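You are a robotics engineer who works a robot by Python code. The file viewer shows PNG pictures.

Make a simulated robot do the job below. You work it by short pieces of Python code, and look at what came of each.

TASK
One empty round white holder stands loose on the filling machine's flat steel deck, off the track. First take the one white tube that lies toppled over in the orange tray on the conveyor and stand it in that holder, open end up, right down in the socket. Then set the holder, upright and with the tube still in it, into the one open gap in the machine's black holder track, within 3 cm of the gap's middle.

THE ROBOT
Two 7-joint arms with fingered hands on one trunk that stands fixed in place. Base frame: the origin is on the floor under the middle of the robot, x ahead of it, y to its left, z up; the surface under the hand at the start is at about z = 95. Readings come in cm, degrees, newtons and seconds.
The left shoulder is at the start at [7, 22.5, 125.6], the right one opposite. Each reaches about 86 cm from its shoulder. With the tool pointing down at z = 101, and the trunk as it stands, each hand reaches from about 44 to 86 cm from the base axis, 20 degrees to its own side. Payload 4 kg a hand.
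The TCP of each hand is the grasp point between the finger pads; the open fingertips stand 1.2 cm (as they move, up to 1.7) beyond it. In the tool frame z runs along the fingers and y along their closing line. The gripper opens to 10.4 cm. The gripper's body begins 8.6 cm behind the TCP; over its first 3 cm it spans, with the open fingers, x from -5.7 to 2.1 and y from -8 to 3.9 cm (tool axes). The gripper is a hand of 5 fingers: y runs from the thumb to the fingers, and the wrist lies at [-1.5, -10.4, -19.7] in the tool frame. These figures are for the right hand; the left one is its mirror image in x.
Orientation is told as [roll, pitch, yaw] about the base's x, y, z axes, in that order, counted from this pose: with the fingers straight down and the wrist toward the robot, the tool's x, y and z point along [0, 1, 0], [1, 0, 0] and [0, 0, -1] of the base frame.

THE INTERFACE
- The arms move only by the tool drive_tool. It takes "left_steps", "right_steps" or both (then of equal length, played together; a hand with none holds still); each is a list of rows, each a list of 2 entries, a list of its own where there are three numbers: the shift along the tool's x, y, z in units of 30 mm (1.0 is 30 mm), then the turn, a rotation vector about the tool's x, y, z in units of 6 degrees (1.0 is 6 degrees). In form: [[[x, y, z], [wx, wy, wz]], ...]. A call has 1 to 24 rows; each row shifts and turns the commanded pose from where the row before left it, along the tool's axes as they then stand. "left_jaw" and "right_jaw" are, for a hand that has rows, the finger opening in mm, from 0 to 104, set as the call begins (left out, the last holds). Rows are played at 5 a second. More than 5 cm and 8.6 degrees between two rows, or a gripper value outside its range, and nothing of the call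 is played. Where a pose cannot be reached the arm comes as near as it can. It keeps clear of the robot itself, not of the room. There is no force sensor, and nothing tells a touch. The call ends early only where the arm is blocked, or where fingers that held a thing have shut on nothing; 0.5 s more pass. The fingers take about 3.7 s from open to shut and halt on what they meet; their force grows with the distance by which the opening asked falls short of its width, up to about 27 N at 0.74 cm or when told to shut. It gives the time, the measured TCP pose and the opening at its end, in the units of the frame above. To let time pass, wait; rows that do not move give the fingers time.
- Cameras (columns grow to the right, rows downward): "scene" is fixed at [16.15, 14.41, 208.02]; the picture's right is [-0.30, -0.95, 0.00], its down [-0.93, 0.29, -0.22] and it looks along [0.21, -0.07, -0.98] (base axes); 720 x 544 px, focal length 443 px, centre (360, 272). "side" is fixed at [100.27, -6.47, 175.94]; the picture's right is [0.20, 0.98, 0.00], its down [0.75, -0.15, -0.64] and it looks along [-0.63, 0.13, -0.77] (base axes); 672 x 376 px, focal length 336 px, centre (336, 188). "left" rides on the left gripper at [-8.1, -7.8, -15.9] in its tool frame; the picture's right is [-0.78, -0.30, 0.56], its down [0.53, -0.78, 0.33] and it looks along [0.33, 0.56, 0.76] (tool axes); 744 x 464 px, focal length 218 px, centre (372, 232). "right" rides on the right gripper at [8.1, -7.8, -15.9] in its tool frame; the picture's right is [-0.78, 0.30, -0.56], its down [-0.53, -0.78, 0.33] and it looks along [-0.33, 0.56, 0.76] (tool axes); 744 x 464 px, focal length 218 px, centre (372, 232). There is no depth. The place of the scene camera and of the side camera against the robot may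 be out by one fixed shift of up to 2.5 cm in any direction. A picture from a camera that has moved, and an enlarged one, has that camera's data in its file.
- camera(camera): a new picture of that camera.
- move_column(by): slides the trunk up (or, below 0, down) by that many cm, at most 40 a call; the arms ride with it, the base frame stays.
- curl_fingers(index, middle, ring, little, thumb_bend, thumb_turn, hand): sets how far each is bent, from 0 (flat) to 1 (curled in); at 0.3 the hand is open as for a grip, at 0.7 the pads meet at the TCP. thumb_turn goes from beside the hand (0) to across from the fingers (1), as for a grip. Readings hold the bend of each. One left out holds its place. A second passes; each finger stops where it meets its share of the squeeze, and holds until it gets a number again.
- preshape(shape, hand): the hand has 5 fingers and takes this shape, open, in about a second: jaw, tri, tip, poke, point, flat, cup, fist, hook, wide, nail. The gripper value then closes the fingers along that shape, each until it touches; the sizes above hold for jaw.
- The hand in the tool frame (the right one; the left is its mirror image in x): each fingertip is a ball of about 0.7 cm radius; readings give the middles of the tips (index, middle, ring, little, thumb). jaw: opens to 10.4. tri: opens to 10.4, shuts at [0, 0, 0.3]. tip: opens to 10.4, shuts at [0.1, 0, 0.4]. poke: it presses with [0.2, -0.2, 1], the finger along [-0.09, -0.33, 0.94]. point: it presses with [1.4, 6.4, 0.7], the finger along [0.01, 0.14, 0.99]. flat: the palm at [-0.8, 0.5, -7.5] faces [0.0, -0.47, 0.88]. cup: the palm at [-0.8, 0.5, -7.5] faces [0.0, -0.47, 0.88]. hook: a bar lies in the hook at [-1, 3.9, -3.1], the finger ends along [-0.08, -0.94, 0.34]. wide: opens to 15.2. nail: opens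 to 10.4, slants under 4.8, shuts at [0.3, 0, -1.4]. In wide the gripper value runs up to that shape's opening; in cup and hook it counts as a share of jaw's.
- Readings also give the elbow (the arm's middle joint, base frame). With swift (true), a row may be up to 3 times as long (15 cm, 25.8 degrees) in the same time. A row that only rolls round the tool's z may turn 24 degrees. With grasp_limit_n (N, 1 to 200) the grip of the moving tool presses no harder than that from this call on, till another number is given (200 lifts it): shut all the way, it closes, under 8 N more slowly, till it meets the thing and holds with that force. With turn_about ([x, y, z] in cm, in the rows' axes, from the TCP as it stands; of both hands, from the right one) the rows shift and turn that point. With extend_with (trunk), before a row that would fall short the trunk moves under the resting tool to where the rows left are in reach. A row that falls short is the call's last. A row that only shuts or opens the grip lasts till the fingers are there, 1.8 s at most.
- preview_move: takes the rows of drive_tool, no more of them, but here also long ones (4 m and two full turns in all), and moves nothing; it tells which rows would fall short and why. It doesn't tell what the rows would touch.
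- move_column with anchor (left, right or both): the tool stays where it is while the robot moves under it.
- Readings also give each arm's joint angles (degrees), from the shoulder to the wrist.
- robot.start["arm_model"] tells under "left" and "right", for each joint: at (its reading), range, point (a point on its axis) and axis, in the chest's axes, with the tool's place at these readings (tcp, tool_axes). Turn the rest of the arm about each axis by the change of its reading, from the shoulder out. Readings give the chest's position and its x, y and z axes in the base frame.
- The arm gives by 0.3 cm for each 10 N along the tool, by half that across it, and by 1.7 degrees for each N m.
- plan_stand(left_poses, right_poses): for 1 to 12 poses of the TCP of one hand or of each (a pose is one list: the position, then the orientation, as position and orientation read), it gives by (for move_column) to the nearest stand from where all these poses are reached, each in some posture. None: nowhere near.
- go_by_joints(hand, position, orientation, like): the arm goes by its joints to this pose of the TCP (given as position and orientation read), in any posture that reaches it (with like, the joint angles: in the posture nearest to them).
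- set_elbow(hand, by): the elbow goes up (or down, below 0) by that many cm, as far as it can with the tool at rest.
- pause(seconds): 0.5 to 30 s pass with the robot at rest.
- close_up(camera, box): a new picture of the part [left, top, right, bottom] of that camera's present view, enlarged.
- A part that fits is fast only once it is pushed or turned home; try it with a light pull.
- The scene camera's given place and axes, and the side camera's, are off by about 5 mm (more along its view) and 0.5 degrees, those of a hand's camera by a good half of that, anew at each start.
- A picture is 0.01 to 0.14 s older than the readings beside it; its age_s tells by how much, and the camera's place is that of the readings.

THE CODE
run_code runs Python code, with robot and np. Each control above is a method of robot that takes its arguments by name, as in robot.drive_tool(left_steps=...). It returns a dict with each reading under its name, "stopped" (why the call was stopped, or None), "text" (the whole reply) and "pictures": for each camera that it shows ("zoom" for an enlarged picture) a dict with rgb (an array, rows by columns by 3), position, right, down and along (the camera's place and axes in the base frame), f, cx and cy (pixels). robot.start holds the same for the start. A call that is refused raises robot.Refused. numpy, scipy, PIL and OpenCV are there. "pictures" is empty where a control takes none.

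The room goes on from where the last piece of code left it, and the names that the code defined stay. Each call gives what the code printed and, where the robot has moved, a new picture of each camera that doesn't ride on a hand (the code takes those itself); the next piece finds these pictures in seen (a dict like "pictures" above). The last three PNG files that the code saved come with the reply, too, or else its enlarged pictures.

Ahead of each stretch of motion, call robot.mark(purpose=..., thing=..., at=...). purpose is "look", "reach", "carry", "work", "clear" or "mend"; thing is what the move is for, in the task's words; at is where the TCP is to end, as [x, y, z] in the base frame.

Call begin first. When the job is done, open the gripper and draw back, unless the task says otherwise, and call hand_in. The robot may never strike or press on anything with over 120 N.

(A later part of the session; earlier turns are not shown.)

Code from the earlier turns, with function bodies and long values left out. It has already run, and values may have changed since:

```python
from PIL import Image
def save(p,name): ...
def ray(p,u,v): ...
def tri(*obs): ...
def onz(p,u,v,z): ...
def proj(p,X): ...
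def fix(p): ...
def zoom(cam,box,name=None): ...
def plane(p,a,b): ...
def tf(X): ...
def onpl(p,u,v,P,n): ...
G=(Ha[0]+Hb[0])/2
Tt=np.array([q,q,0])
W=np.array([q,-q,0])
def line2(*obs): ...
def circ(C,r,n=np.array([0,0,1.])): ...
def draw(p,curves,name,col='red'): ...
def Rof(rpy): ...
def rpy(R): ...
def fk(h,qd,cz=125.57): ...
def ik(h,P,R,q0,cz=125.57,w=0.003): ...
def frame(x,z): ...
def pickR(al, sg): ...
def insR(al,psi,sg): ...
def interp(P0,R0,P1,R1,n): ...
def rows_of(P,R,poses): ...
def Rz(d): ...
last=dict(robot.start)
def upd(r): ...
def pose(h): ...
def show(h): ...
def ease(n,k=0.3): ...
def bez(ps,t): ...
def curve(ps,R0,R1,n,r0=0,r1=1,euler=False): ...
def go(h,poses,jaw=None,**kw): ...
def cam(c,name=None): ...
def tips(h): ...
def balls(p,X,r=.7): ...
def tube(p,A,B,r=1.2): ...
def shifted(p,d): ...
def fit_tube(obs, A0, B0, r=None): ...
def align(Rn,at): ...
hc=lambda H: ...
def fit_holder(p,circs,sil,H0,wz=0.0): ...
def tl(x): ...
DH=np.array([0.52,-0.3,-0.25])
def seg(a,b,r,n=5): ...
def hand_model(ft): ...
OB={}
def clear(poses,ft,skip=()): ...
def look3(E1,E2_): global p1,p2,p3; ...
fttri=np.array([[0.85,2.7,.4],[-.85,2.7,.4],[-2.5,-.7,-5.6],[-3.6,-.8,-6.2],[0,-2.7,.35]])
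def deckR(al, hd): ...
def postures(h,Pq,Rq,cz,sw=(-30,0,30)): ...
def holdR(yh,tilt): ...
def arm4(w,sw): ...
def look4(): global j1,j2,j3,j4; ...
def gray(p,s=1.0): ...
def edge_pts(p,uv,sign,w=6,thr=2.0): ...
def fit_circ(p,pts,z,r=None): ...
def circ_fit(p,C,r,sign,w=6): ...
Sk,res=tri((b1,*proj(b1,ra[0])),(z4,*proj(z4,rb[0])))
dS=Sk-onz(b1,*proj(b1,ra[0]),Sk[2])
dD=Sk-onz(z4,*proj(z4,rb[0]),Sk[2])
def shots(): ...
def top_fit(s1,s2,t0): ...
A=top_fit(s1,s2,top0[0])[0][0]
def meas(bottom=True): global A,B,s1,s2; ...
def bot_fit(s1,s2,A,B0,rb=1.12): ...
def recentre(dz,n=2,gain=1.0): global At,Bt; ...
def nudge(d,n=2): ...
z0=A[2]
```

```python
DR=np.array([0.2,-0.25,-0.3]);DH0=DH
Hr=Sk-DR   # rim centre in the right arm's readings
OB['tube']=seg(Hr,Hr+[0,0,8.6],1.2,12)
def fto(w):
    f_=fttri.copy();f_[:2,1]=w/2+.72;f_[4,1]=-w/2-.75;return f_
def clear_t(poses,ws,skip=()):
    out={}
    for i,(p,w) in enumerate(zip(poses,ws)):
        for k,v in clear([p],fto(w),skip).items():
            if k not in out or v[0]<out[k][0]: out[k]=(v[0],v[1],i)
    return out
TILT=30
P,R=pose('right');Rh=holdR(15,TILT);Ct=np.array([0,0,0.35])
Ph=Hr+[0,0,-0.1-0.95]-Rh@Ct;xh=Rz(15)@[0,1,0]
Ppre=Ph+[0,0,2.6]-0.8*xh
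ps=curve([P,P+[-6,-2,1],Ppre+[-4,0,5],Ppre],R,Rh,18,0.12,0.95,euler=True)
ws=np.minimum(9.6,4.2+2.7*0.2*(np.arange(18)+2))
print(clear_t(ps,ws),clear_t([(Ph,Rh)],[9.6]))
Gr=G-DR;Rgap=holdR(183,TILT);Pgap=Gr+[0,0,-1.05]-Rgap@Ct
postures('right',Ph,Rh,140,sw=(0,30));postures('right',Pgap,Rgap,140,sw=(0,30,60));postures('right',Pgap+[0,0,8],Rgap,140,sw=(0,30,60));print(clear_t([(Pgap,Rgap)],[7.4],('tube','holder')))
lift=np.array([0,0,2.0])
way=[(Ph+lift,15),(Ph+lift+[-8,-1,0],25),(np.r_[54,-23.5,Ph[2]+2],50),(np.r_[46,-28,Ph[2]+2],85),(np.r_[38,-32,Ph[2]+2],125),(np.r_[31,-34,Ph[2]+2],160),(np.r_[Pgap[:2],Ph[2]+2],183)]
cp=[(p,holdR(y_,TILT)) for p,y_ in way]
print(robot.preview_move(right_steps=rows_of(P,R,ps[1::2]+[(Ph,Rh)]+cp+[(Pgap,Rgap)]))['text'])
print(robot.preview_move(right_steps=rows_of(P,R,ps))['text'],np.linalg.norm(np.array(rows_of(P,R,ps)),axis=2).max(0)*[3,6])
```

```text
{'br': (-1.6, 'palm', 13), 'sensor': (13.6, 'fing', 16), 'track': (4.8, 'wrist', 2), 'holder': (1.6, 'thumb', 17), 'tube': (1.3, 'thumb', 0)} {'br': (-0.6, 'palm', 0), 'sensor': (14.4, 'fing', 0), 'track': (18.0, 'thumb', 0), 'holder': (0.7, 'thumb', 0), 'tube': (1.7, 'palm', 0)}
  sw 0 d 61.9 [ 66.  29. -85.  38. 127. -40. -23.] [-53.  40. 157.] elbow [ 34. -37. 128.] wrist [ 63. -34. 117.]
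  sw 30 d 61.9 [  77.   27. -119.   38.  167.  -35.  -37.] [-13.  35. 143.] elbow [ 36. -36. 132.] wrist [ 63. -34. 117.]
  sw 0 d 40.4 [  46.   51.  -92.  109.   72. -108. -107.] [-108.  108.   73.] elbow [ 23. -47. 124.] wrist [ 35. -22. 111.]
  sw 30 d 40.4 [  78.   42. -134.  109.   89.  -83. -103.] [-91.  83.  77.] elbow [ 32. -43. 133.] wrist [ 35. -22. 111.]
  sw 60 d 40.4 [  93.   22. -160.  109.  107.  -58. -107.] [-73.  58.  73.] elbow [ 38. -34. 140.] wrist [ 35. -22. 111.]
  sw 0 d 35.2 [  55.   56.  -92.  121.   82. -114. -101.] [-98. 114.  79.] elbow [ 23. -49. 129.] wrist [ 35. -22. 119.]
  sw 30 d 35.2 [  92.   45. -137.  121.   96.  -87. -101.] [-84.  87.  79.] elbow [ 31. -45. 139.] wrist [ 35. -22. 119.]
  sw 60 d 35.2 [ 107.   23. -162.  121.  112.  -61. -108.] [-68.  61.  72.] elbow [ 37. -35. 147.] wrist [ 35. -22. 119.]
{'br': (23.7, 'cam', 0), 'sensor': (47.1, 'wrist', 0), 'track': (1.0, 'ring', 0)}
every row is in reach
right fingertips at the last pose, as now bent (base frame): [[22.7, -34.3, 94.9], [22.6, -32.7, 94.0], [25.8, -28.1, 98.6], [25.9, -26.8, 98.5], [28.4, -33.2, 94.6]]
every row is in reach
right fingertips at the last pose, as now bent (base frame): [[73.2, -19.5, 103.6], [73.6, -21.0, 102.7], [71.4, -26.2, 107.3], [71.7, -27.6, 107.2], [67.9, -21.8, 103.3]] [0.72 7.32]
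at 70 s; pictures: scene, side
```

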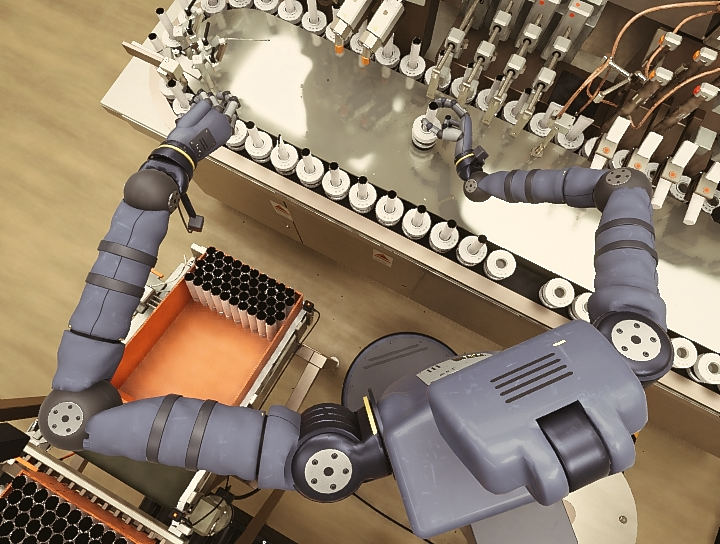

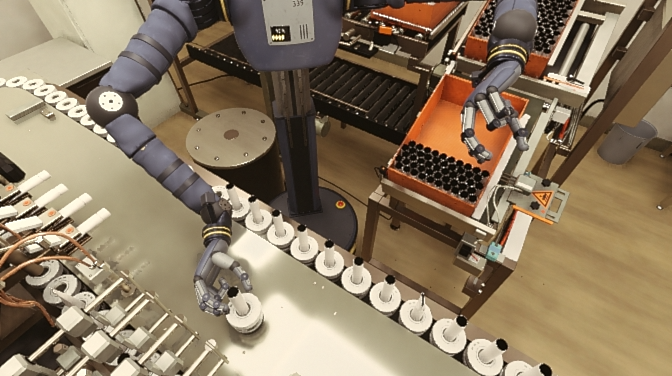

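```python
OB['br']=[]
for k in range(5):
    lo,hi=np.array([79.1,-24.2,100.6])-DR-8.1*k*Tt,np.array([79.4,-24.4,110.6])-DR-8.1*k*Tt
    for t_ in(-.6,0,.6): OB['br']+=seg(lo+t_*Tt,hi+t_*Tt,.45,20)
    OB['br']+=seg(hi+.4*W-[0,0,.8],hi+10*W-[0,0,.8],1.0,10)
OB['rods']=sum([seg(np.array([42.3,-51.2,106.8])-8.1*k*Tt,np.array([42.3,-51.2,106.8])-8.1*k*Tt+20*W+[0,0,3],2,10) for k in range(5)],[])
for ph in(-120,-100,-80,-60,-50,-40,-30,-20,-10,25,30):
    Rh=holdR(ph,TILT);Ph=Hr+[0,0,-1.05]-Rh@Ct
    print(ph,clear_t([(Ph,Rh)],[9.2],('holder','tube','sensor','rods')));postures('right',Ph,Rh,140,sw=(-20,10,40))
```

```text
-120 {'br': (5.3, 'fing', 0), 'track': (9.9, 'wrist', 0)}
  far 65.42191642477961
-100 {'br': (3.8, 'fing', 0), 'track': (9.4, 'wrist', 0)}
  sw -20 d 60.5 [ 62.   7. -76.  46.  19. -91. 153.] [-161.   91.  -27.] elbow [ 36. -25. 125.] wrist [ 61.  -8. 117.]
  sw 10 d 60.5 [  73.    7. -105.   46.   46.  -85.  163.] [-134.   85.  -17.] elbow [ 38. -25. 130.] wrist [ 61.  -8. 117.]
  sw 40 d 60.5 [  83.    2. -134.   46.   72.  -75.  169.] [-108.   75.  -11.] elbow [ 40. -22. 134.] wrist [ 61.  -8. 117.]
-80 {'br': (3.1, 'fing', 0), 'track': (9.3, 'wrist', 0)}
  sw -20 d 56.5 [ 58.  19. -74.  64.  14. -83. 141.] [-166.   83.  -39.] elbow [ 34. -31. 123.] wrist [ 58. -12. 117.]
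  sw 10 d 56.5 [  74.   19. -105.   64.   37.  -76.  155.] [-143.   76.  -25.] elbow [ 37. -31. 131.] wrist [ 58. -12. 117.]
  sw 40 d 56.5 [  87.   11. -135.   64.   58.  -64.  167.] [-122.   64.  -13.] elbow [ 40. -28. 137.] wrist [ 58. -12. 117.]
-60 {'br': (2.7, 'fing', 0), 'track': (10.3, 'wrist', 0)}
  sw -20 d 53.9 [ 54.  27. -71.  73.  13. -69. 125.] [-167.   69.  -55.] elbow [ 32. -36. 123.] wrist [ 55. -17. 117.]
  sw 10 d 53.9 [  73.   28. -104.   73.   29.  -62.  144.] [-151.   62.  -36.] elbow [ 36. -36. 131.] wrist [ 55. -17. 117.]
  sw 40 d 53.9 [  89.   19. -136.   73.   44.  -51.  161.] [-136.   51.  -19.] elbow [ 39. -32. 138.] wrist [ 55. -17. 117.]
-50 {'br': (2.2, 'fing', 0), 'track': (11.3, 'wrist', 0)}
  sw -20 d 53.4 [ 52.  31. -68.  75.  15. -61. 115.] [-165.   61.  -65.] elbow [ 31. -38. 123.] wrist [ 55. -19. 117.]
  sw 10 d 53.4 [  73.   32. -104.   75.   28.  -54.  136.] [-152.   54.  -44.] elbow [ 35. -38. 131.] wrist [ 55. -19. 117.]
  sw 40 d 53.4 [  90.   23. -136.   75.   37.  -43.  157.] [-143.   43.  -23.] elbow [ 38. -34. 138.] wrist [ 55. -19. 117.]
-40 {'br': (2.2, 'fing', 0), 'track': (12.9, 'wrist', 0)}
  sw -20 d 53.4 [ 51.  33. -66.  75.  20. -52. 103.] [-160.   52.  -77.] elbow [ 30. -39. 123.] wrist [ 55. -22. 117.]
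  sw 10 d 53.4 [  72.   35. -102.   75.   28.  -44.  126.] [-152.   44.  -54.] elbow [ 34. -40. 131.] wrist [ 55. -22. 117.]
  sw 40 d 53.4 [  90.   26. -136.   75.   32.  -35.  152.] [-148.   35.  -28.] elbow [ 37. -36. 138.] wrist [ 55. -22. 117.]
-30 {'br': (2.5, 'fing', 0), 'track': (14.6, 'wrist', 0)}
  sw -20 d 53.9 [ 50.  35. -64.  73.  29. -44.  88.] [-151.   44.  -92.] elbow [ 29. -40. 123.] wrist [ 56. -25. 117.]
  sw 10 d 53.9 [  71.   37. -101.   73.   33.  -34.  113.] [-147.   34.  -67.] elbow [ 33. -41. 131.] wrist [ 56. -25. 117.]
  sw 40 d 53.9 [  89.   29. -136.   73.   28.  -25.  146.] [-152.   25.  -34.] elbow [ 37. -37. 138.] wrist [ 56. -25. 117.]
-20 {'br': (1.7, 'palm', 0), 'track': (15.6, 'thumb', 0)}
  sw -20 d 55.0 [ 51.  35. -62.  69.  42. -37.  68.] [-138.   37. -112.] elbow [ 29. -40. 123.] wrist [ 57. -27. 117.]
  sw 10 d 55.0 [  71.   38. -100.   69.   46.  -25.   93.] [-134.   25.  -87.] elbow [ 33. -41. 131.] wrist [ 57. -27. 117.]
  sw 40 d 55.0 [  88.   30. -135.   69.   29.  -14.  136.] [-151.   14.  -44.] elbow [ 36. -38. 138.] wrist [ 57. -27. 117.]
-10 {'br': (0.6, 'palm', 0), 'track': (16.2, 'thumb', 0)}
  sw -20 d 56.6 [ 52.  35. -62.  64.  61. -34.  43.] [-119.   34. -137.] elbow [ 30. -40. 123.] wrist [ 58. -29. 117.]
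  sw 10 d 56.6 [ 70.  38. -99.  64.  74. -19.  57.] [-106.   19. -123.] elbow [ 33. -41. 131.] wrist [ 58. -29. 117.]
  sw 40 d 56.6 [  87.   31. -134.   64.   82.   -3.   75.] [ -98.    3. -105.] elbow [ 36. -38. 137.] wrist [ 58. -29. 117.]
25 {'br': (-0.4, 'palm', 0), 'track': (19.0, 'thumb', 0)}
  far 64.3185457542912
30 {'br': (-0.4, 'palm', 0), 'track': (19.4, 'thumb', 0)}
  far 65.57266910417816
at 70 s; pictures: none, as the robot has not moved
```

```python
from scipy.interpolate import PchipInterpolator
def holdR(yh,tilt,pitch=0): return Rz(yh)@Rof([tilt,pitch,0])
def keypath(keys,n):
    K=np.array([np.r_[p,o] for p,o in keys],float);d=np.maximum(np.linalg.norm(np.diff(K[:,:3],axis=0),axis=1)/2.5,np.linalg.norm(np.diff(K[:,3:],axis=0),axis=1)/8);s=np.r_[0,np.cumsum(d)];s/=s[-1]
    f=PchipInterpolator(s,K);return [(v[:3],Rof(v[3:])) for v in f(np.minimum(1,ease(n,.2)))]
P,R=pose('right');o0=rpy(R);PH=-32;oh=[TILT,2,PH];Rh=Rof(oh);Ph=Hr+[0,0,-1.1]-Rh@Ct;xh=Rz(PH)@[0,1,0];Ppre=Ph+[0,0,2.6]-0.8*xh
def mxs(P,R,ps): return np.linalg.norm(np.array(rows_of(P,R,ps)),axis=2).max(0)*[3,6]
for via,pv_ in(([60,1,-42],[-2.5,-1,-1.5]),([60,1,-25],[-3.5,-.5,-1]),([58,1,-15],[-4,0,-1]),([55,1,-5],[-4.5,0,-1])):
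    ps=keypath([(P,o0),(P+pv_,via),(Ppre,oh)],16)
    ws=np.minimum(9.2,4.2+2.7*0.2*(np.arange(16)+1))
    print(via,robot.preview_move(right_steps=rows_of(P,R,ps+[(Ph,Rh)]))['text'].split('\n')[0],mxs(P,R,ps),clear_t(ps,ws,('sensor','rods')))
    postures('right',P+pv_,Rof(via),140,sw=(10,30,50))
```

```text
[60, 1, -42] right hand would fall short: row 10, 14 (row 10: joint 3, 5 at its end (1 is at the shoulder); short by 0.3 cm and 5.0 degrees; another posture of the arm reaches the last pose; with extend_with the robot looks for a place from which the rows are in reach) [0.65 4.26] {'br': (1.8, 'fing', 12), 'track': (5.3, 'wrist', 0), 'holder': (1.6, 'thumb', 15), 'tube': (1.0, 'thumb', 0)}
  sw 10 d 48.4 [  66.   49. -100.   89.  -14.  -35.  175.] [166.  35.  -5.] elbow [ 28. -46. 130.] wrist [ 48. -28. 115.]
  sw 30 d 48.4 [  84.   43. -127.   89.  -18.  -39. -161.] [162.  39.  19.] elbow [ 32. -44. 136.] wrist [ 48. -28. 115.]
  sw 50 d 48.4 [  95.   33. -149.   89.  -20.  -44. -141.] [160.  44.  39.] elbow [ 35. -40. 141.] wrist [ 48. -28. 115.]
[60, 1, -25] right hand would fall short: row 13, 14, 15 (row 13: joint 3, 5 at its end (1 is at the shoulder); short by 0.4 cm and 3.0 degrees; another posture of the arm reaches the last pose; with extend_with the robot looks for a place from which the rows are in reach) [0.98 5.75] {'br': (1.9, 'fing', 14), 'track': (5.6, 'wrist', 0), 'holder': (1.6, 'fing', 14), 'tube': (0.4, 'fing', 5)}
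  sw 10 d 50.4 [ 64.  52. -96.  84. -26. -11. 179.] [154.  11.  -1.] elbow [ 27. -47. 130.] wrist [ 50. -33. 116.]
  sw 30 d 50.4 [  83.   47. -125.   84.  -51.  -20. -140.] [129.  20.  40.] elbow [ 30. -46. 136.] wrist [ 50. -33. 116.]
  sw 50 d 50.4 [  95.   38. -149.   84.  -54.  -31. -121.] [126.  31.  59.] elbow [ 34. -42. 141.] wrist [ 50. -33. 116.]
[58, 1, -15] every row is in reach [1.14 7.45] {'br': (1.9, 'fing', 15), 'track': (5.8, 'wrist', 0), 'holder': (1.5, 'fing', 13), 'tube': (-0.7, 'fing', 6)}
  sw 10 d 52.2 [  65.   51.  -95.   78. -179.   -3.  -33.] [  1.   3. 147.] elbow [ 27. -47. 131.] wrist [ 52. -35. 116.]
  sw 30 d 52.2 [  83.   47. -124.   78.  -95.  -14. -103.] [85. 14. 77.] elbow [ 30. -45. 136.] wrist [ 52. -35. 116.]
  sw 50 d 52.2 [  95.   38. -148.   78.  -81.  -27. -101.] [99. 27. 79.] elbow [ 34. -42. 140.] wrist [ 52. -35. 116.]
[55, 1, -5] every row is in reach [1.28 9.5 ] {'br': (1.9, 'fing', 15), 'track': (6.1, 'wrist', 0), 'holder': (1.4, 'fing', 13), 'tube': (-1.4, 'fing', 6)}
  sw 10 d 54.2 [ 67.  50. -95.  72. 159. -16. -17.] [-21.  16. 163.] elbow [ 28. -46. 131.] wrist [ 54. -36. 117.]
  sw 30 d 54.2 [  83.   46. -123.   72. -145.  -18.  -59.] [ 35.  18. 121.] elbow [ 31. -45. 136.] wrist [ 54. -36. 117.]
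  sw 50 d 54.2 [  94.   38. -147.   72. -111.  -27.  -78.] [ 69.  27. 102.] elbow [ 34. -42. 140.] wrist [ 54. -36. 117.]
at 70 s; pictures: scene, side
```

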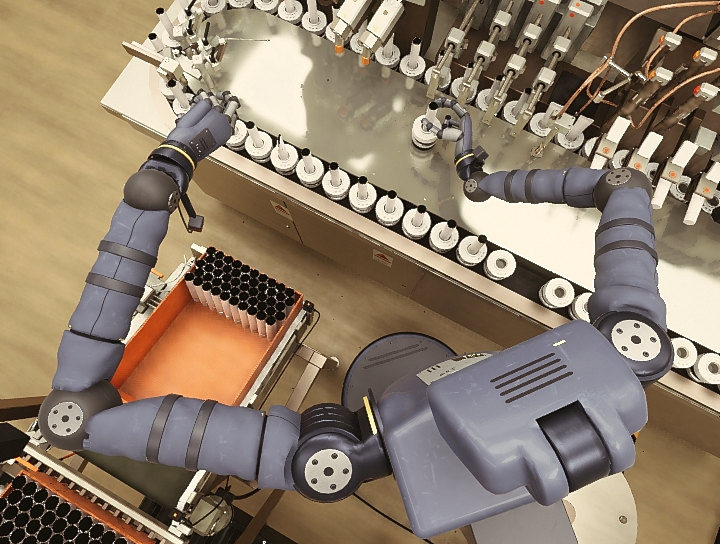

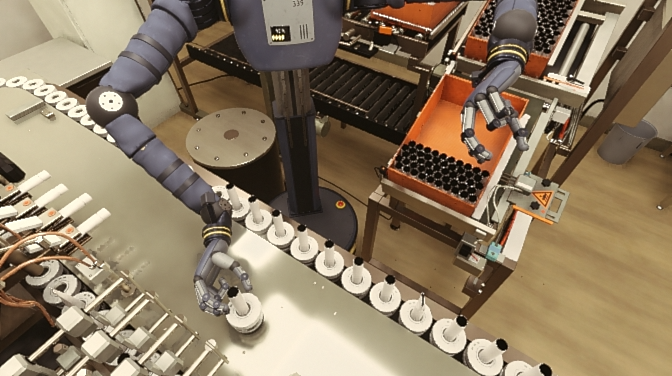

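```python
Pb=Ph+[0,0,4.5]-5*xh+[-1,.6,0]
cands={}
for via in([58,1,-30],[58,1,-22],[58,1,-16],[62,1,-14],[54,1,-18]):
    ps=keypath([(P,o0),(P+[-3.6,-2.8,0],o0+[-3,0,3]),(P+[-7,-5,-1],via),(Pb,oh)],16)
    ws=np.minimum(9.2,4.2+2.7*0.2*(np.arange(16)+1));cands[tuple(via)]=ps
    print(via,robot.preview_move(right_steps=rows_of(P,R,ps+[(Ppre,Rh),(Ph,Rh)]))['text'].split('\n')[0],mxs(P,R,ps),clear_t(ps,ws,('sensor',)))
Rgap=holdR(184,TILT,2);Pgap=Gr+[0,0,-1.1]-Rgap@Ct;zc=Ph[2]+2
way=[(Ph+lift,PH),(np.r_[62,-20,zc],-15),(np.r_[56,-21,zc],15),(np.r_[51,-24,zc],50),(np.r_[45,-29,zc],85),(np.r_[38,-33,zc],125),(np.r_[31,-34,zc],160),(np.r_[Pgap[:2],zc],184)]
cp=[(p,holdR(y_,TILT,2)) for p,y_ in way];print(clear_t(cp,[7.4]*8,('holder','tube')))
for k in((58,1,-22),(58,1,-16)):
    print(robot.preview_move(right_steps=rows_of(P,R,cands[k][2:]+[(Ph,Rh)]+cp+[(Pgap,Rgap)]))['text'].split('\n')[0])
```

```text
[58, 1, -30] right hand would fall short: row 13, 14, 15 (row 13: joint 3, 5 at its end (1 is at the shoulder); short by 0.4 cm and 4.0 degrees; another posture of the arm reaches the last pose; with extend_with the robot looks for a place from which the rows are in reach) [1.6 6.4] {'br': (1.6, 'fing', 15), 'track': (5.1, 'wrist', 0), 'holder': (2.1, 'fing', 0), 'tube': (1.0, 'thumb', 0), 'rods': (11.2, 'wrist', 7)}
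[58, 1, -22] right hand would fall short: row 14, 15 (row 14: joint 3, 5 at its end (1 is at the shoulder); short by 0.9 cm and 6.0 degrees; another posture of the arm reaches the last pose; with extend_with the robot looks for a place from which the rows are in reach) [1.72 7.35] {'br': (1.6, 'fing', 15), 'track': (5.1, 'wrist', 0), 'holder': (2.1, 'fing', 0), 'tube': (1.0, 'thumb', 0), 'rods': (9.6, 'wrist', 7)}
[58, 1, -16] every row is in reach [1.82 8.23] {'br': (1.6, 'fing', 15), 'track': (5.1, 'wrist', 0), 'holder': (2.2, 'fing', 0), 'tube': (1.0, 'thumb', 0), 'rods': (8.7, 'wrist', 7)}
[62, 1, -14] every row is in reach [1.85 8.74] {'br': (1.6, 'fing', 15), 'track': (5.1, 'wrist', 0), 'holder': (2.2, 'fing', 0), 'tube': (1.0, 'thumb', 0), 'rods': (7.7, 'wrist', 7)}
[54, 1, -18] every row is in reach [1.78 7.65] {'br': (1.6, 'fing', 15), 'track': (5.1, 'wrist', 0), 'holder': (2.1, 'fing', 0), 'tube': (1.0, 'thumb', 0), 'rods': (9.7, 'wrist', 7)}
{'br': (2.7, 'fing', 0), 'sensor': (17.4, 'fing', 0), 'track': (3.2, 'fing', 5), 'rods': (12.3, 'thumb', 5)}
right hand would fall short: row 12, 13, 14, 15, 16, 17, 18 (row 12: joint 3, 5 at its end (1 is at the shoulder); short by 0.9 cm and 6.0 degrees; another posture of the arm reaches the last pose; with extend_with the robot looks for a place from which the rows are in reach)
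every row is in reach
at 70 s; pictures: scene, side
```

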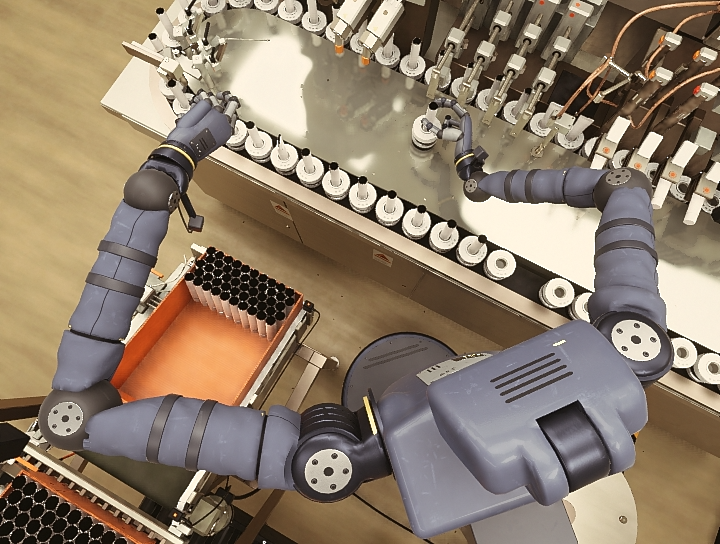

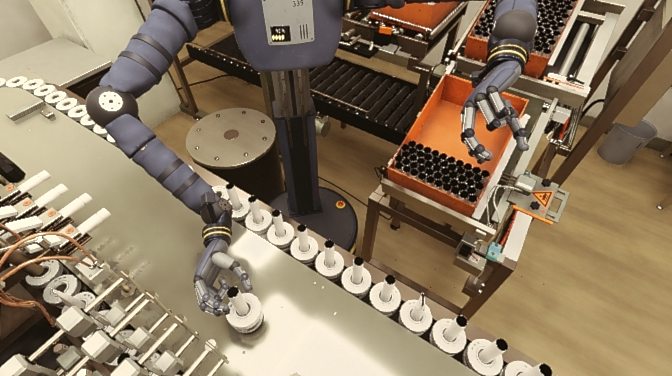

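```python
Pb=Ph+[0,0,4.5]-5*xh+[-1.6,1.0,0]
ps=keypath([(P,o0),(P+[-3.6,-2.8,0],o0+[-3,0,3]),(P+[-7.5,-4.6,-1],[55,1,-13]),(Pb,oh)],19)
pv=robot.preview_move(right_steps=rows_of(P,R,ps+[(Ppre,Rh),(Ph,Rh)]))['text'].split('\n')[0];print(pv,mxs(P,R,ps),clear_t(ps,np.minimum(9.2,4.2+.54*(np.arange(19)+1)),('sensor',)))
robot.mark(purpose='reach',thing='the white holder with the tube in it',at=[float(v) for v in Ph])
if 'every row' in pv:
    go('right',ps,jaw=92)
    s1=shifted(zoom('scene',[385,80,505,175]),dS);s2=shifted(zoom('side',[170,240,300,345]),dD);j4=zoom('right',[230,150,520,400])
    for p,n,d in((s1,'o1.png',DR),(s2,'o2.png',DR),(j4,'o3.png',0*DR)): draw(p,balls(p,tips('right')+d)+[circ(Hr+d-[0,0,.3],3.7)],n,'lime')
```

```text
every row is in reach [1.53 7.15] {'br': (2.3, 'fing', 18), 'track': (5.1, 'wrist', 0), 'holder': (2.1, 'fing', 0), 'tube': (1.0, 'thumb', 0), 'rods': (9.1, 'wrist', 8)}
t 74.4 stopped None
  position [66.17, -23.45, 105.42]
  orientation [30.1, 2.2, -32.5]
  grip_width 9.23
  bend [0.34, 0.35, 0.95, 0.96, 0.35, 0.98]
  fingertips [[0.86, 5.31, 0.35], [-0.92, 5.27, 0.34], [-2.48, -0.73, -5.44], [-3.6, -0.86, -6.26], [0.01, -5.38, 0.3]]
  joint angles [62.9, 48.5, -82.1, 88.6, 35.0, -46.1, 103.2]
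  elbow [28.09, -45.97, 129.46]
  chest [0.05, 0.14, 139.98]
  err [0.01 0.08 0.05]
at 74 s; pictures: scene, side, o1.png, o2.png, o3.png
```

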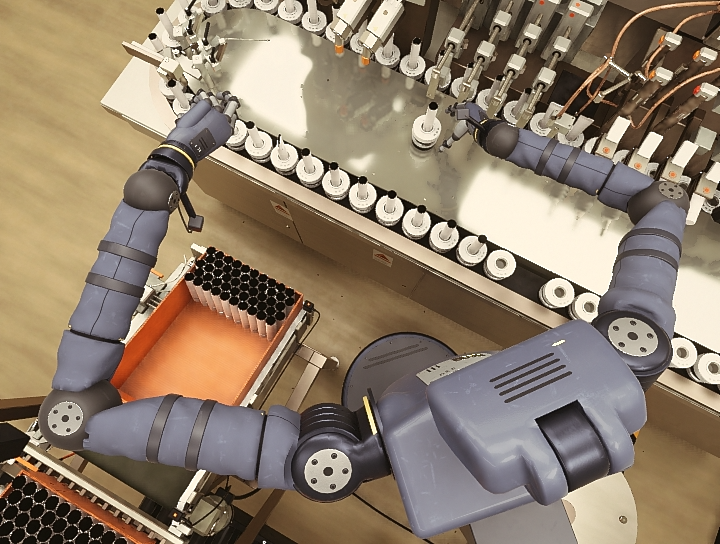

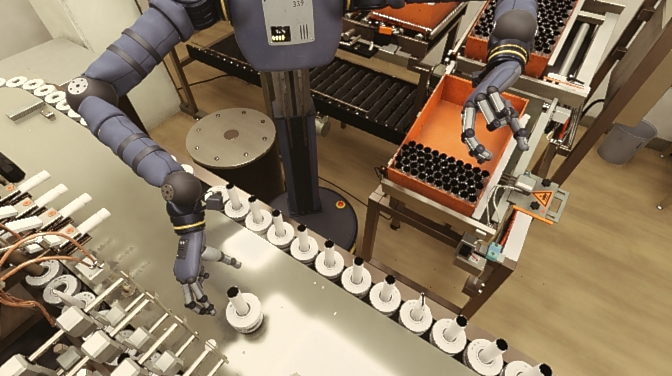

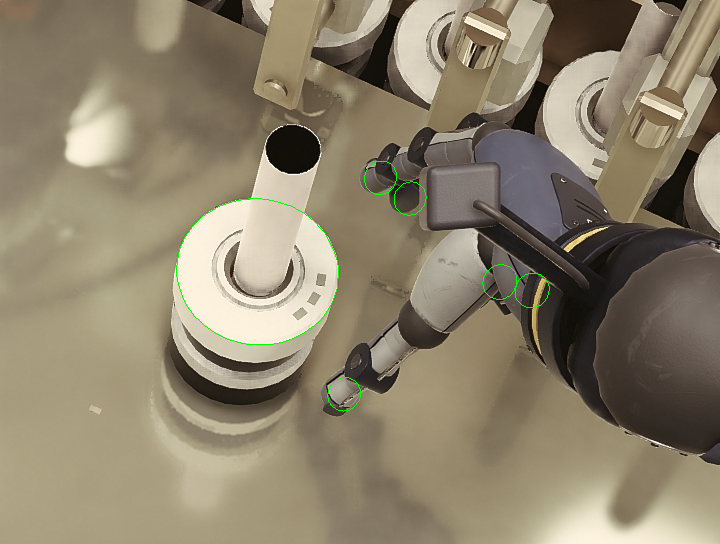

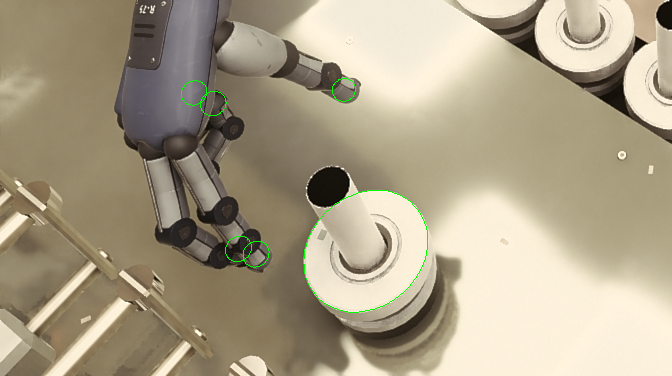

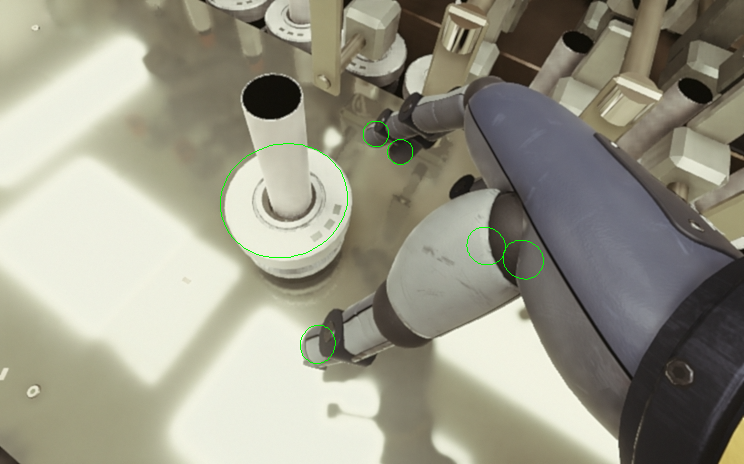

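```python
for i,a,b in((4,(341,398),(347,90)),(0,(378,178),(257,259))):
    t_=tri((s1,*a),(s2,*b));print(t_[0]-tips('right')[i],t_[1])
DR=np.array([0.22,-0.25,-0.48]);Hr=Sk-DR;Ph=Hr+[0,0,-1.08]-Rh@Ct
P,R=pose('right');ps=curve([P,Ph+[0,0,4.0]-1.0*xh,Ph+[0,0,2.5],Ph],R,Rh,10);print(clear_t(ps,[9.2]*10,('sensor',)))
go('right',ps)
def look5():
    global s1,s2,j4
    s1=shifted(zoom('scene',[390,90,480,165]),dS);s2=shifted(zoom('side',[190,262,290,345]),dD);j4=zoom('right',[260,190,500,400])
    for p,n,d in((s1,'o1.png',DR),(s2,'o2.png',DR),(j4,'o3.png',0*DR)): draw(p,balls(p,tips('right')[[0,1,4]]+d),n,'lime')
look5();print(tips('right')+DR-Sk)
```

```text
[ 0.15 -0.11 -0.47] [0.01 0.01]
[ 0.37 -0.26 -0.59] [0.01 0.01]
{'br': (1.6, 'fing', 3), 'track': (14.8, 'thumb', 0), 'holder': (0.5, 'thumb', 8), 'tube': (1.7, 'palm', 8), 'rods': (23.1, 'wrist', 0)}
t 76.8 stopped None
  position [70.56, -20.52, 100.99]
  orientation [30.2, 1.9, -31.8]
  grip_width 9.23
  bend [0.34, 0.35, 0.95, 0.96, 0.35, 0.98]
  fingertips [[0.86, 5.31, 0.35], [-0.92, 5.27, 0.34], [-2.48, -0.73, -5.44], [-3.6, -0.86, -6.26], [0.01, -5.38, 0.3]]
  joint angles [60.8, 37.2, -81.6, 72.6, 33.6, -40.5, 100.4]
  elbow [31.56, -41.06, 126.63]
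  chest [0.03, 0.1, 139.98]
  err [ 0.17 -0.24 -0.08]
[[ 5.09 -2.41 -0.9 ]
 [ 4.21 -3.68 -1.78]
 [-3.01 -4.21  2.62]
 [-3.84 -5.32  2.77]
 [-4.41  2.58 -0.93]]
at 77 s; pictures: scene, side, o1.png, o2.png, o3.png
```

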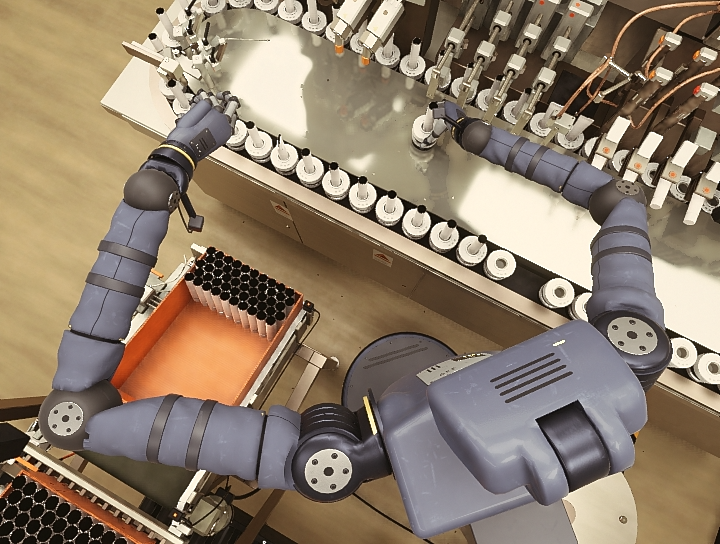

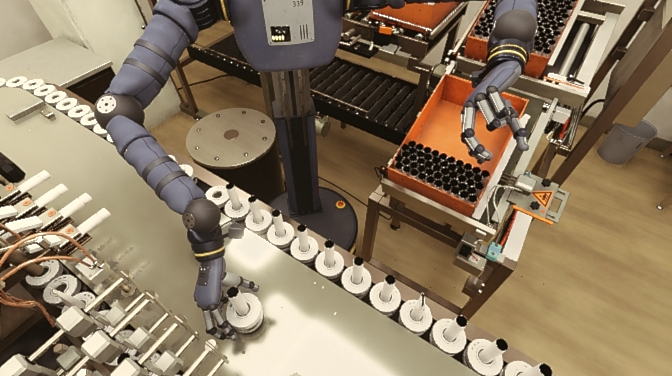

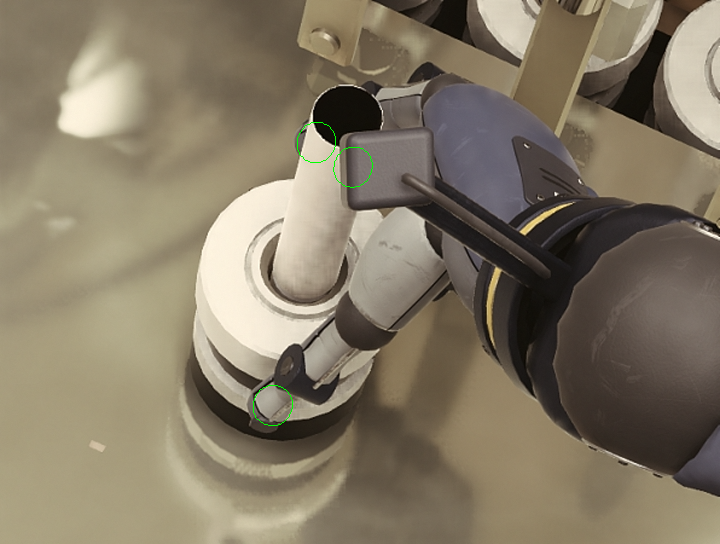

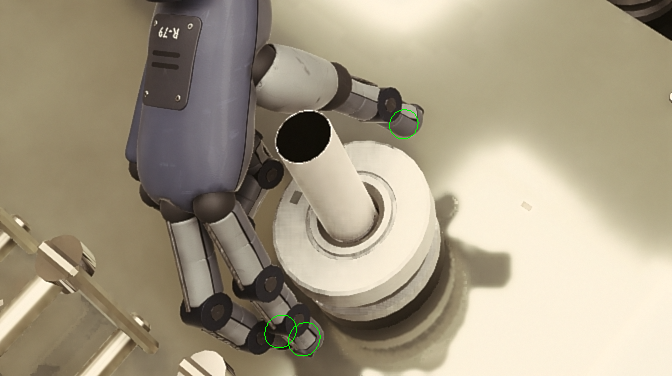

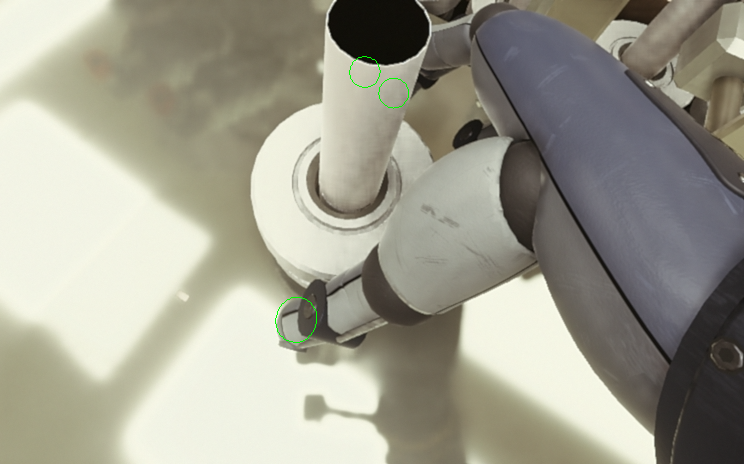

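```python
P,R=pose('right')
rows=rows_of(P,R,[(P+[-0.08,0.1,0.15],R)])+[[[0,0,0],[0,0,0]]]*5
upd(robot.drive_tool(right_steps=rows,right_jaw=0,grasp_limit_n=14));show('right');look5();print(tips('right')+DR-Sk)
```

```text
t 78.5 stopped None
  position [70.33, -20.24, 101.21]
  orientation [30.2, 1.9, -31.8]
  grip_width 6.94
  bend [0.44, 0.44, 0.96, 0.97, 0.43, 0.99]
  fingertips [[0.93, 4.12, 0.38], [-1.01, 4.11, 0.35], [-2.55, -0.67, -5.64], [-3.58, -0.77, -6.3], [-0.02, -4.22, 0.31]]
  joint angles [60.8, 37.2, -81.6, 73.1, 33.3, -41.0, 100.7]
  elbow [31.56, -41.06, 126.63]
  chest [0.03, 0.1, 139.98]
[[ 3.88 -1.44 -0.63]
 [ 2.96 -2.85 -1.58]
 [-3.27 -4.1   2.98]
 [-3.99 -5.09  3.03]
 [-3.66  2.24 -0.77]]
at 78 s; pictures: scene, side, o1.png, o2.png, o3.png
```

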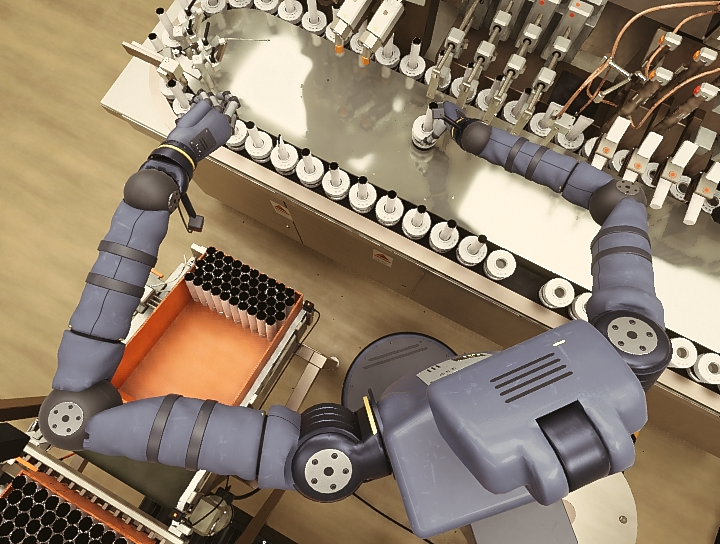

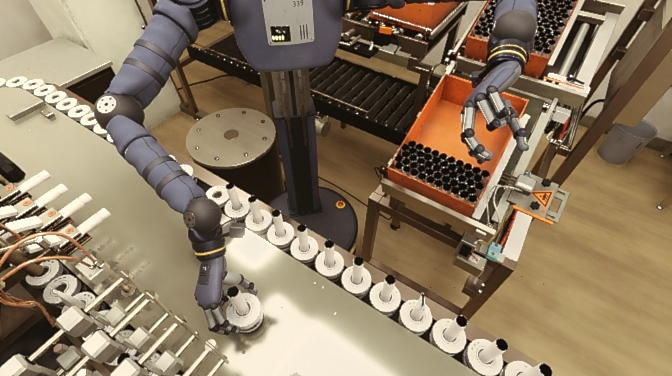

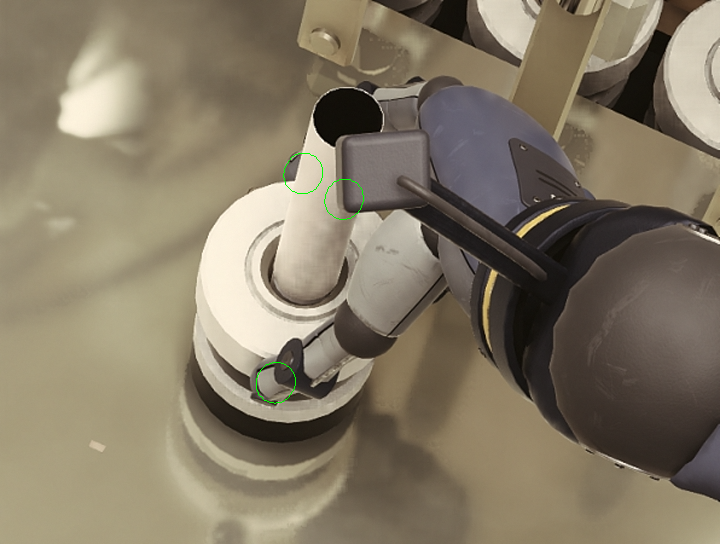

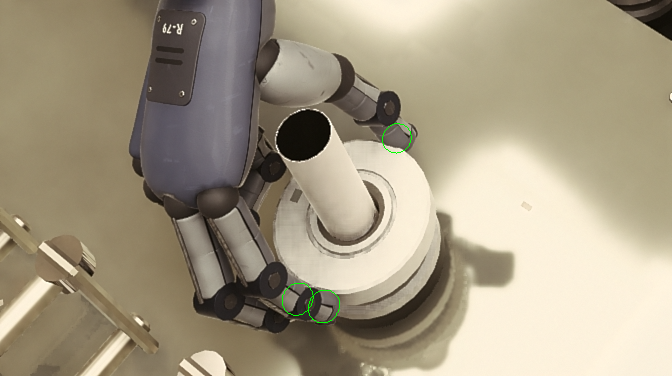

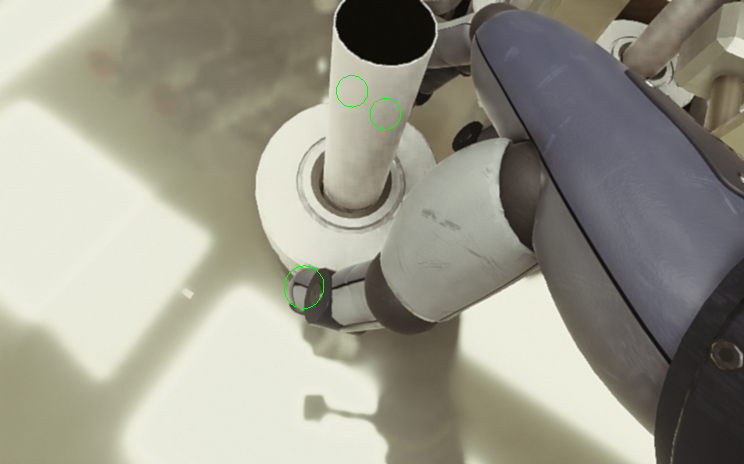

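```python
P,R=pose('right');Pk,Rk=P,R;Ht=R.T@(Sk+[-.05,0,0]-DR-P);Ut=R.T@[0,0,1.];j4g=j4
robot.mark(purpose='carry',thing='the holder with the tube, to the gap in the track',at=[float(v) for v in Pgap])
go('right',curve([P,P+[0,0,1.8],P+[-2,0,1.8],P+[-5,0.2,1.8]],R,Rz(5)@R,8,0.4,1))
j4=zoom('right',[260,190,500,400]);Image.fromarray(((j4['rgb'].astype(int)+j4g['rgb'])//2).astype('uint8')).save('blend.png');s2=zoom('side',[190,250,290,335],'s2.png');s1=zoom('scene',[395,100,485,180],'s1.png')
```

```text
t 80.4 stopped None
  position [65.22, -19.92, 102.91]
  orientation [30.0, 2.0, -26.9]
  grip_width 6.82
  bend [0.45, 0.44, 1.0, 1.0, 0.44, 0.99]
  fingertips [[0.93, 4.03, 0.36], [-1.01, 4.11, 0.35], [-2.54, -0.45, -6.52], [-3.71, -0.54, -7.1], [-0.02, -4.22, 0.31]]
  joint angles [60.1, 45.4, -82.3, 87.8, 32.4, -43.2, 101.3]
  elbow [28.52, -44.59, 128.0]
  chest [0.07, 0.03, 140.07]
  err [-0.11  0.12 -0.1 ]
at 80 s; pictures: scene, side, blend.png, s2.png, s1.png
```

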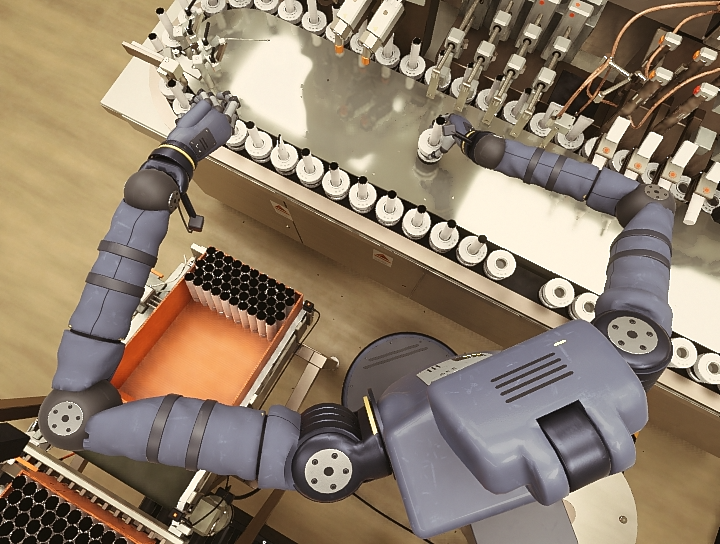

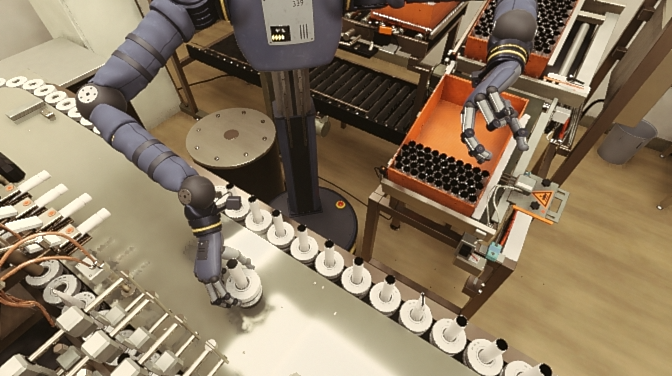

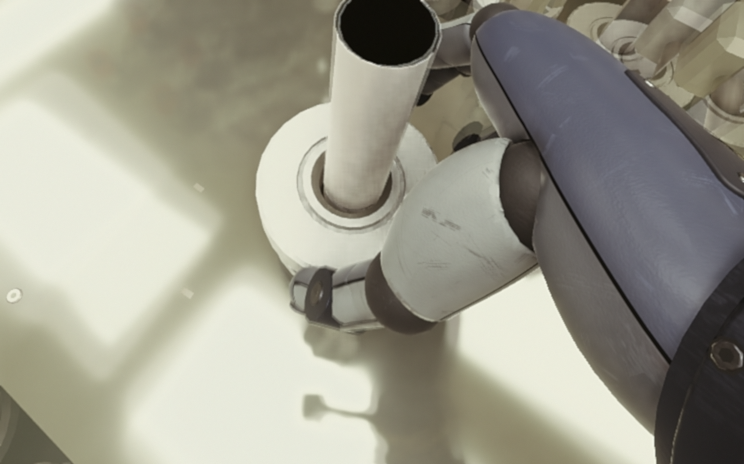

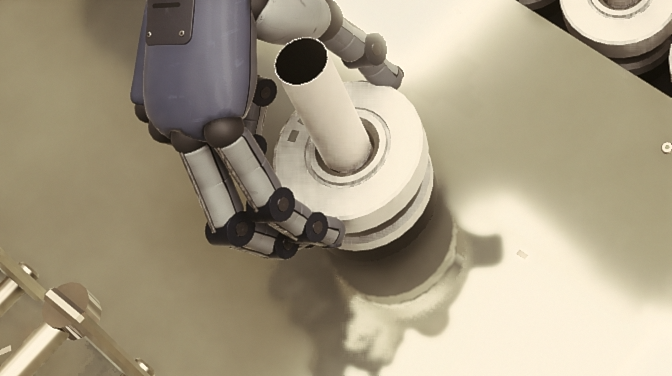

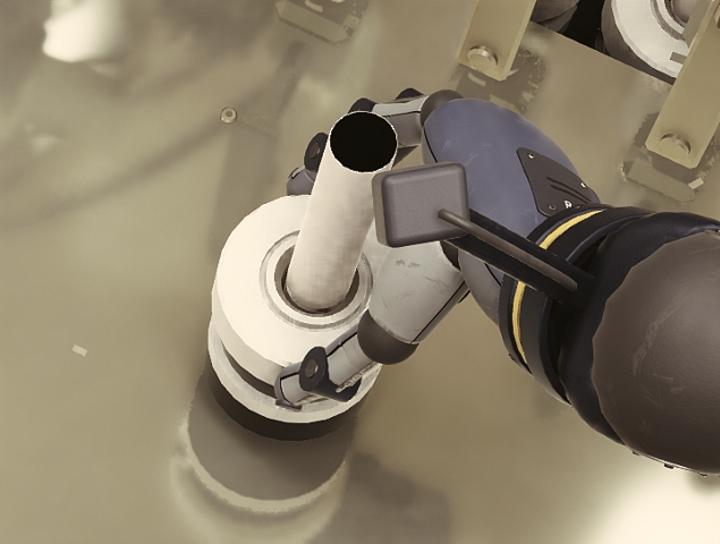

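```python
P,R=pose('right');o0=rpy(Rk);zc=P[2]+0.2
Gr=G-DR;Rgap=Rz(184-o0[2])@Rk;Pgap=Gr-Rgap@Ht;print(Pgap)
def oy(y_): return [o0[0],o0[1],y_]
Pm=np.array([47,-27.5,zc])
psA=keypath([(P,rpy(R)),(np.array([56,-21.5,zc]),oy(22)),(Pm,oy(78))],17)
psB=keypath([(Pm,oy(78)),(np.array([38,-33,zc]),oy(128)),(np.array([30.5,-35,zc]),oy(166)),(np.r_[Pgap[:2],zc-.6],oy(184))],17)
print(mxs(P,R,psA),mxs(*psA[-1],psB),clear_t(psA+psB,[7]*34,('holder','tube')))
pv=robot.preview_move(right_steps=rows_of(P,R,psA[::2]+psB[::2]+[(Pgap,Rgap)]))['text'].split('\n')[0];print(pv)
if 'every row' in pv and max(mxs(P,R,psA)[1],mxs(*psA[-1],psB)[1])<8.4:
    r=go('right',psA)
    if not r['stopped'] and last['right_grip_width']>6.5:
        P,R=pose('right');pv=robot.preview_move(right_steps=rows_of(P,R,psB+[(Pgap,Rgap)]))['text'].split('\n')[0];print(pv)
        if 'every row' in pv: go('right',psB)
    j4=zoom('right',[200,150,560,440],'j4.png');s2=zoom('side',[140,120,270,225],'s2.png');s1=zoom('scene',[465,215,605,325],'s1.png')
```

```text
[ 25.53 -33.37  95.18]
[1.46 7.21] [1.9  7.29] {'br': (5.4, 'wrist', 18), 'sensor': (20.8, 'fing', 0), 'track': (3.1, 'palm', 27), 'rods': (12.5, 'thumb', 24)}
every row is in reach
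t 84.1 stopped None
  position [46.91, -27.77, 103.13]
  orientation [30.0, 1.6, 78.2]
  grip_width 6.82
  bend [0.45, 0.44, 1.0, 1.0, 0.44, 0.99]
  fingertips [[0.93, 4.03, 0.36], [-1.01, 4.11, 0.35], [-2.54, -0.45, -6.52], [-3.71, -0.54, -7.1], [-0.02, -4.22, 0.31]]
  joint angles [64.3, 50.3, -84.4, 66.7, 125.9, -80.0, -62.5]
  elbow [27.37, -46.51, 130.41]
  chest [0.08, 0.04, 140.04]
  err [-0.09 -0.27  0.02]
every row is in reach
t 88.0 stopped None
  position [25.63, -33.49, 102.6]
  orientation [30.3, 1.8, -176.3]
  grip_width 6.82
  bend [0.45, 0.44, 1.0, 1.0, 0.44, 0.99]
  fingertips [[0.93, 4.03, 0.36], [-1.01, 4.11, 0.35], [-2.54, -0.45, -6.52], [-3.71, -0.54, -7.1], [-0.02, -4.22, 0.31]]
  joint angles [68.8, 54.8, -108.4, 121.5, 84.7, -104.7, -99.7]
  elbow [25.95, -48.62, 132.06]
  chest [0.05, -0.01, 139.98]
  err [ 0.1  -0.12  0.09]
at 88 s; pictures: scene, side, j4.png, s2.png, s1.png
```

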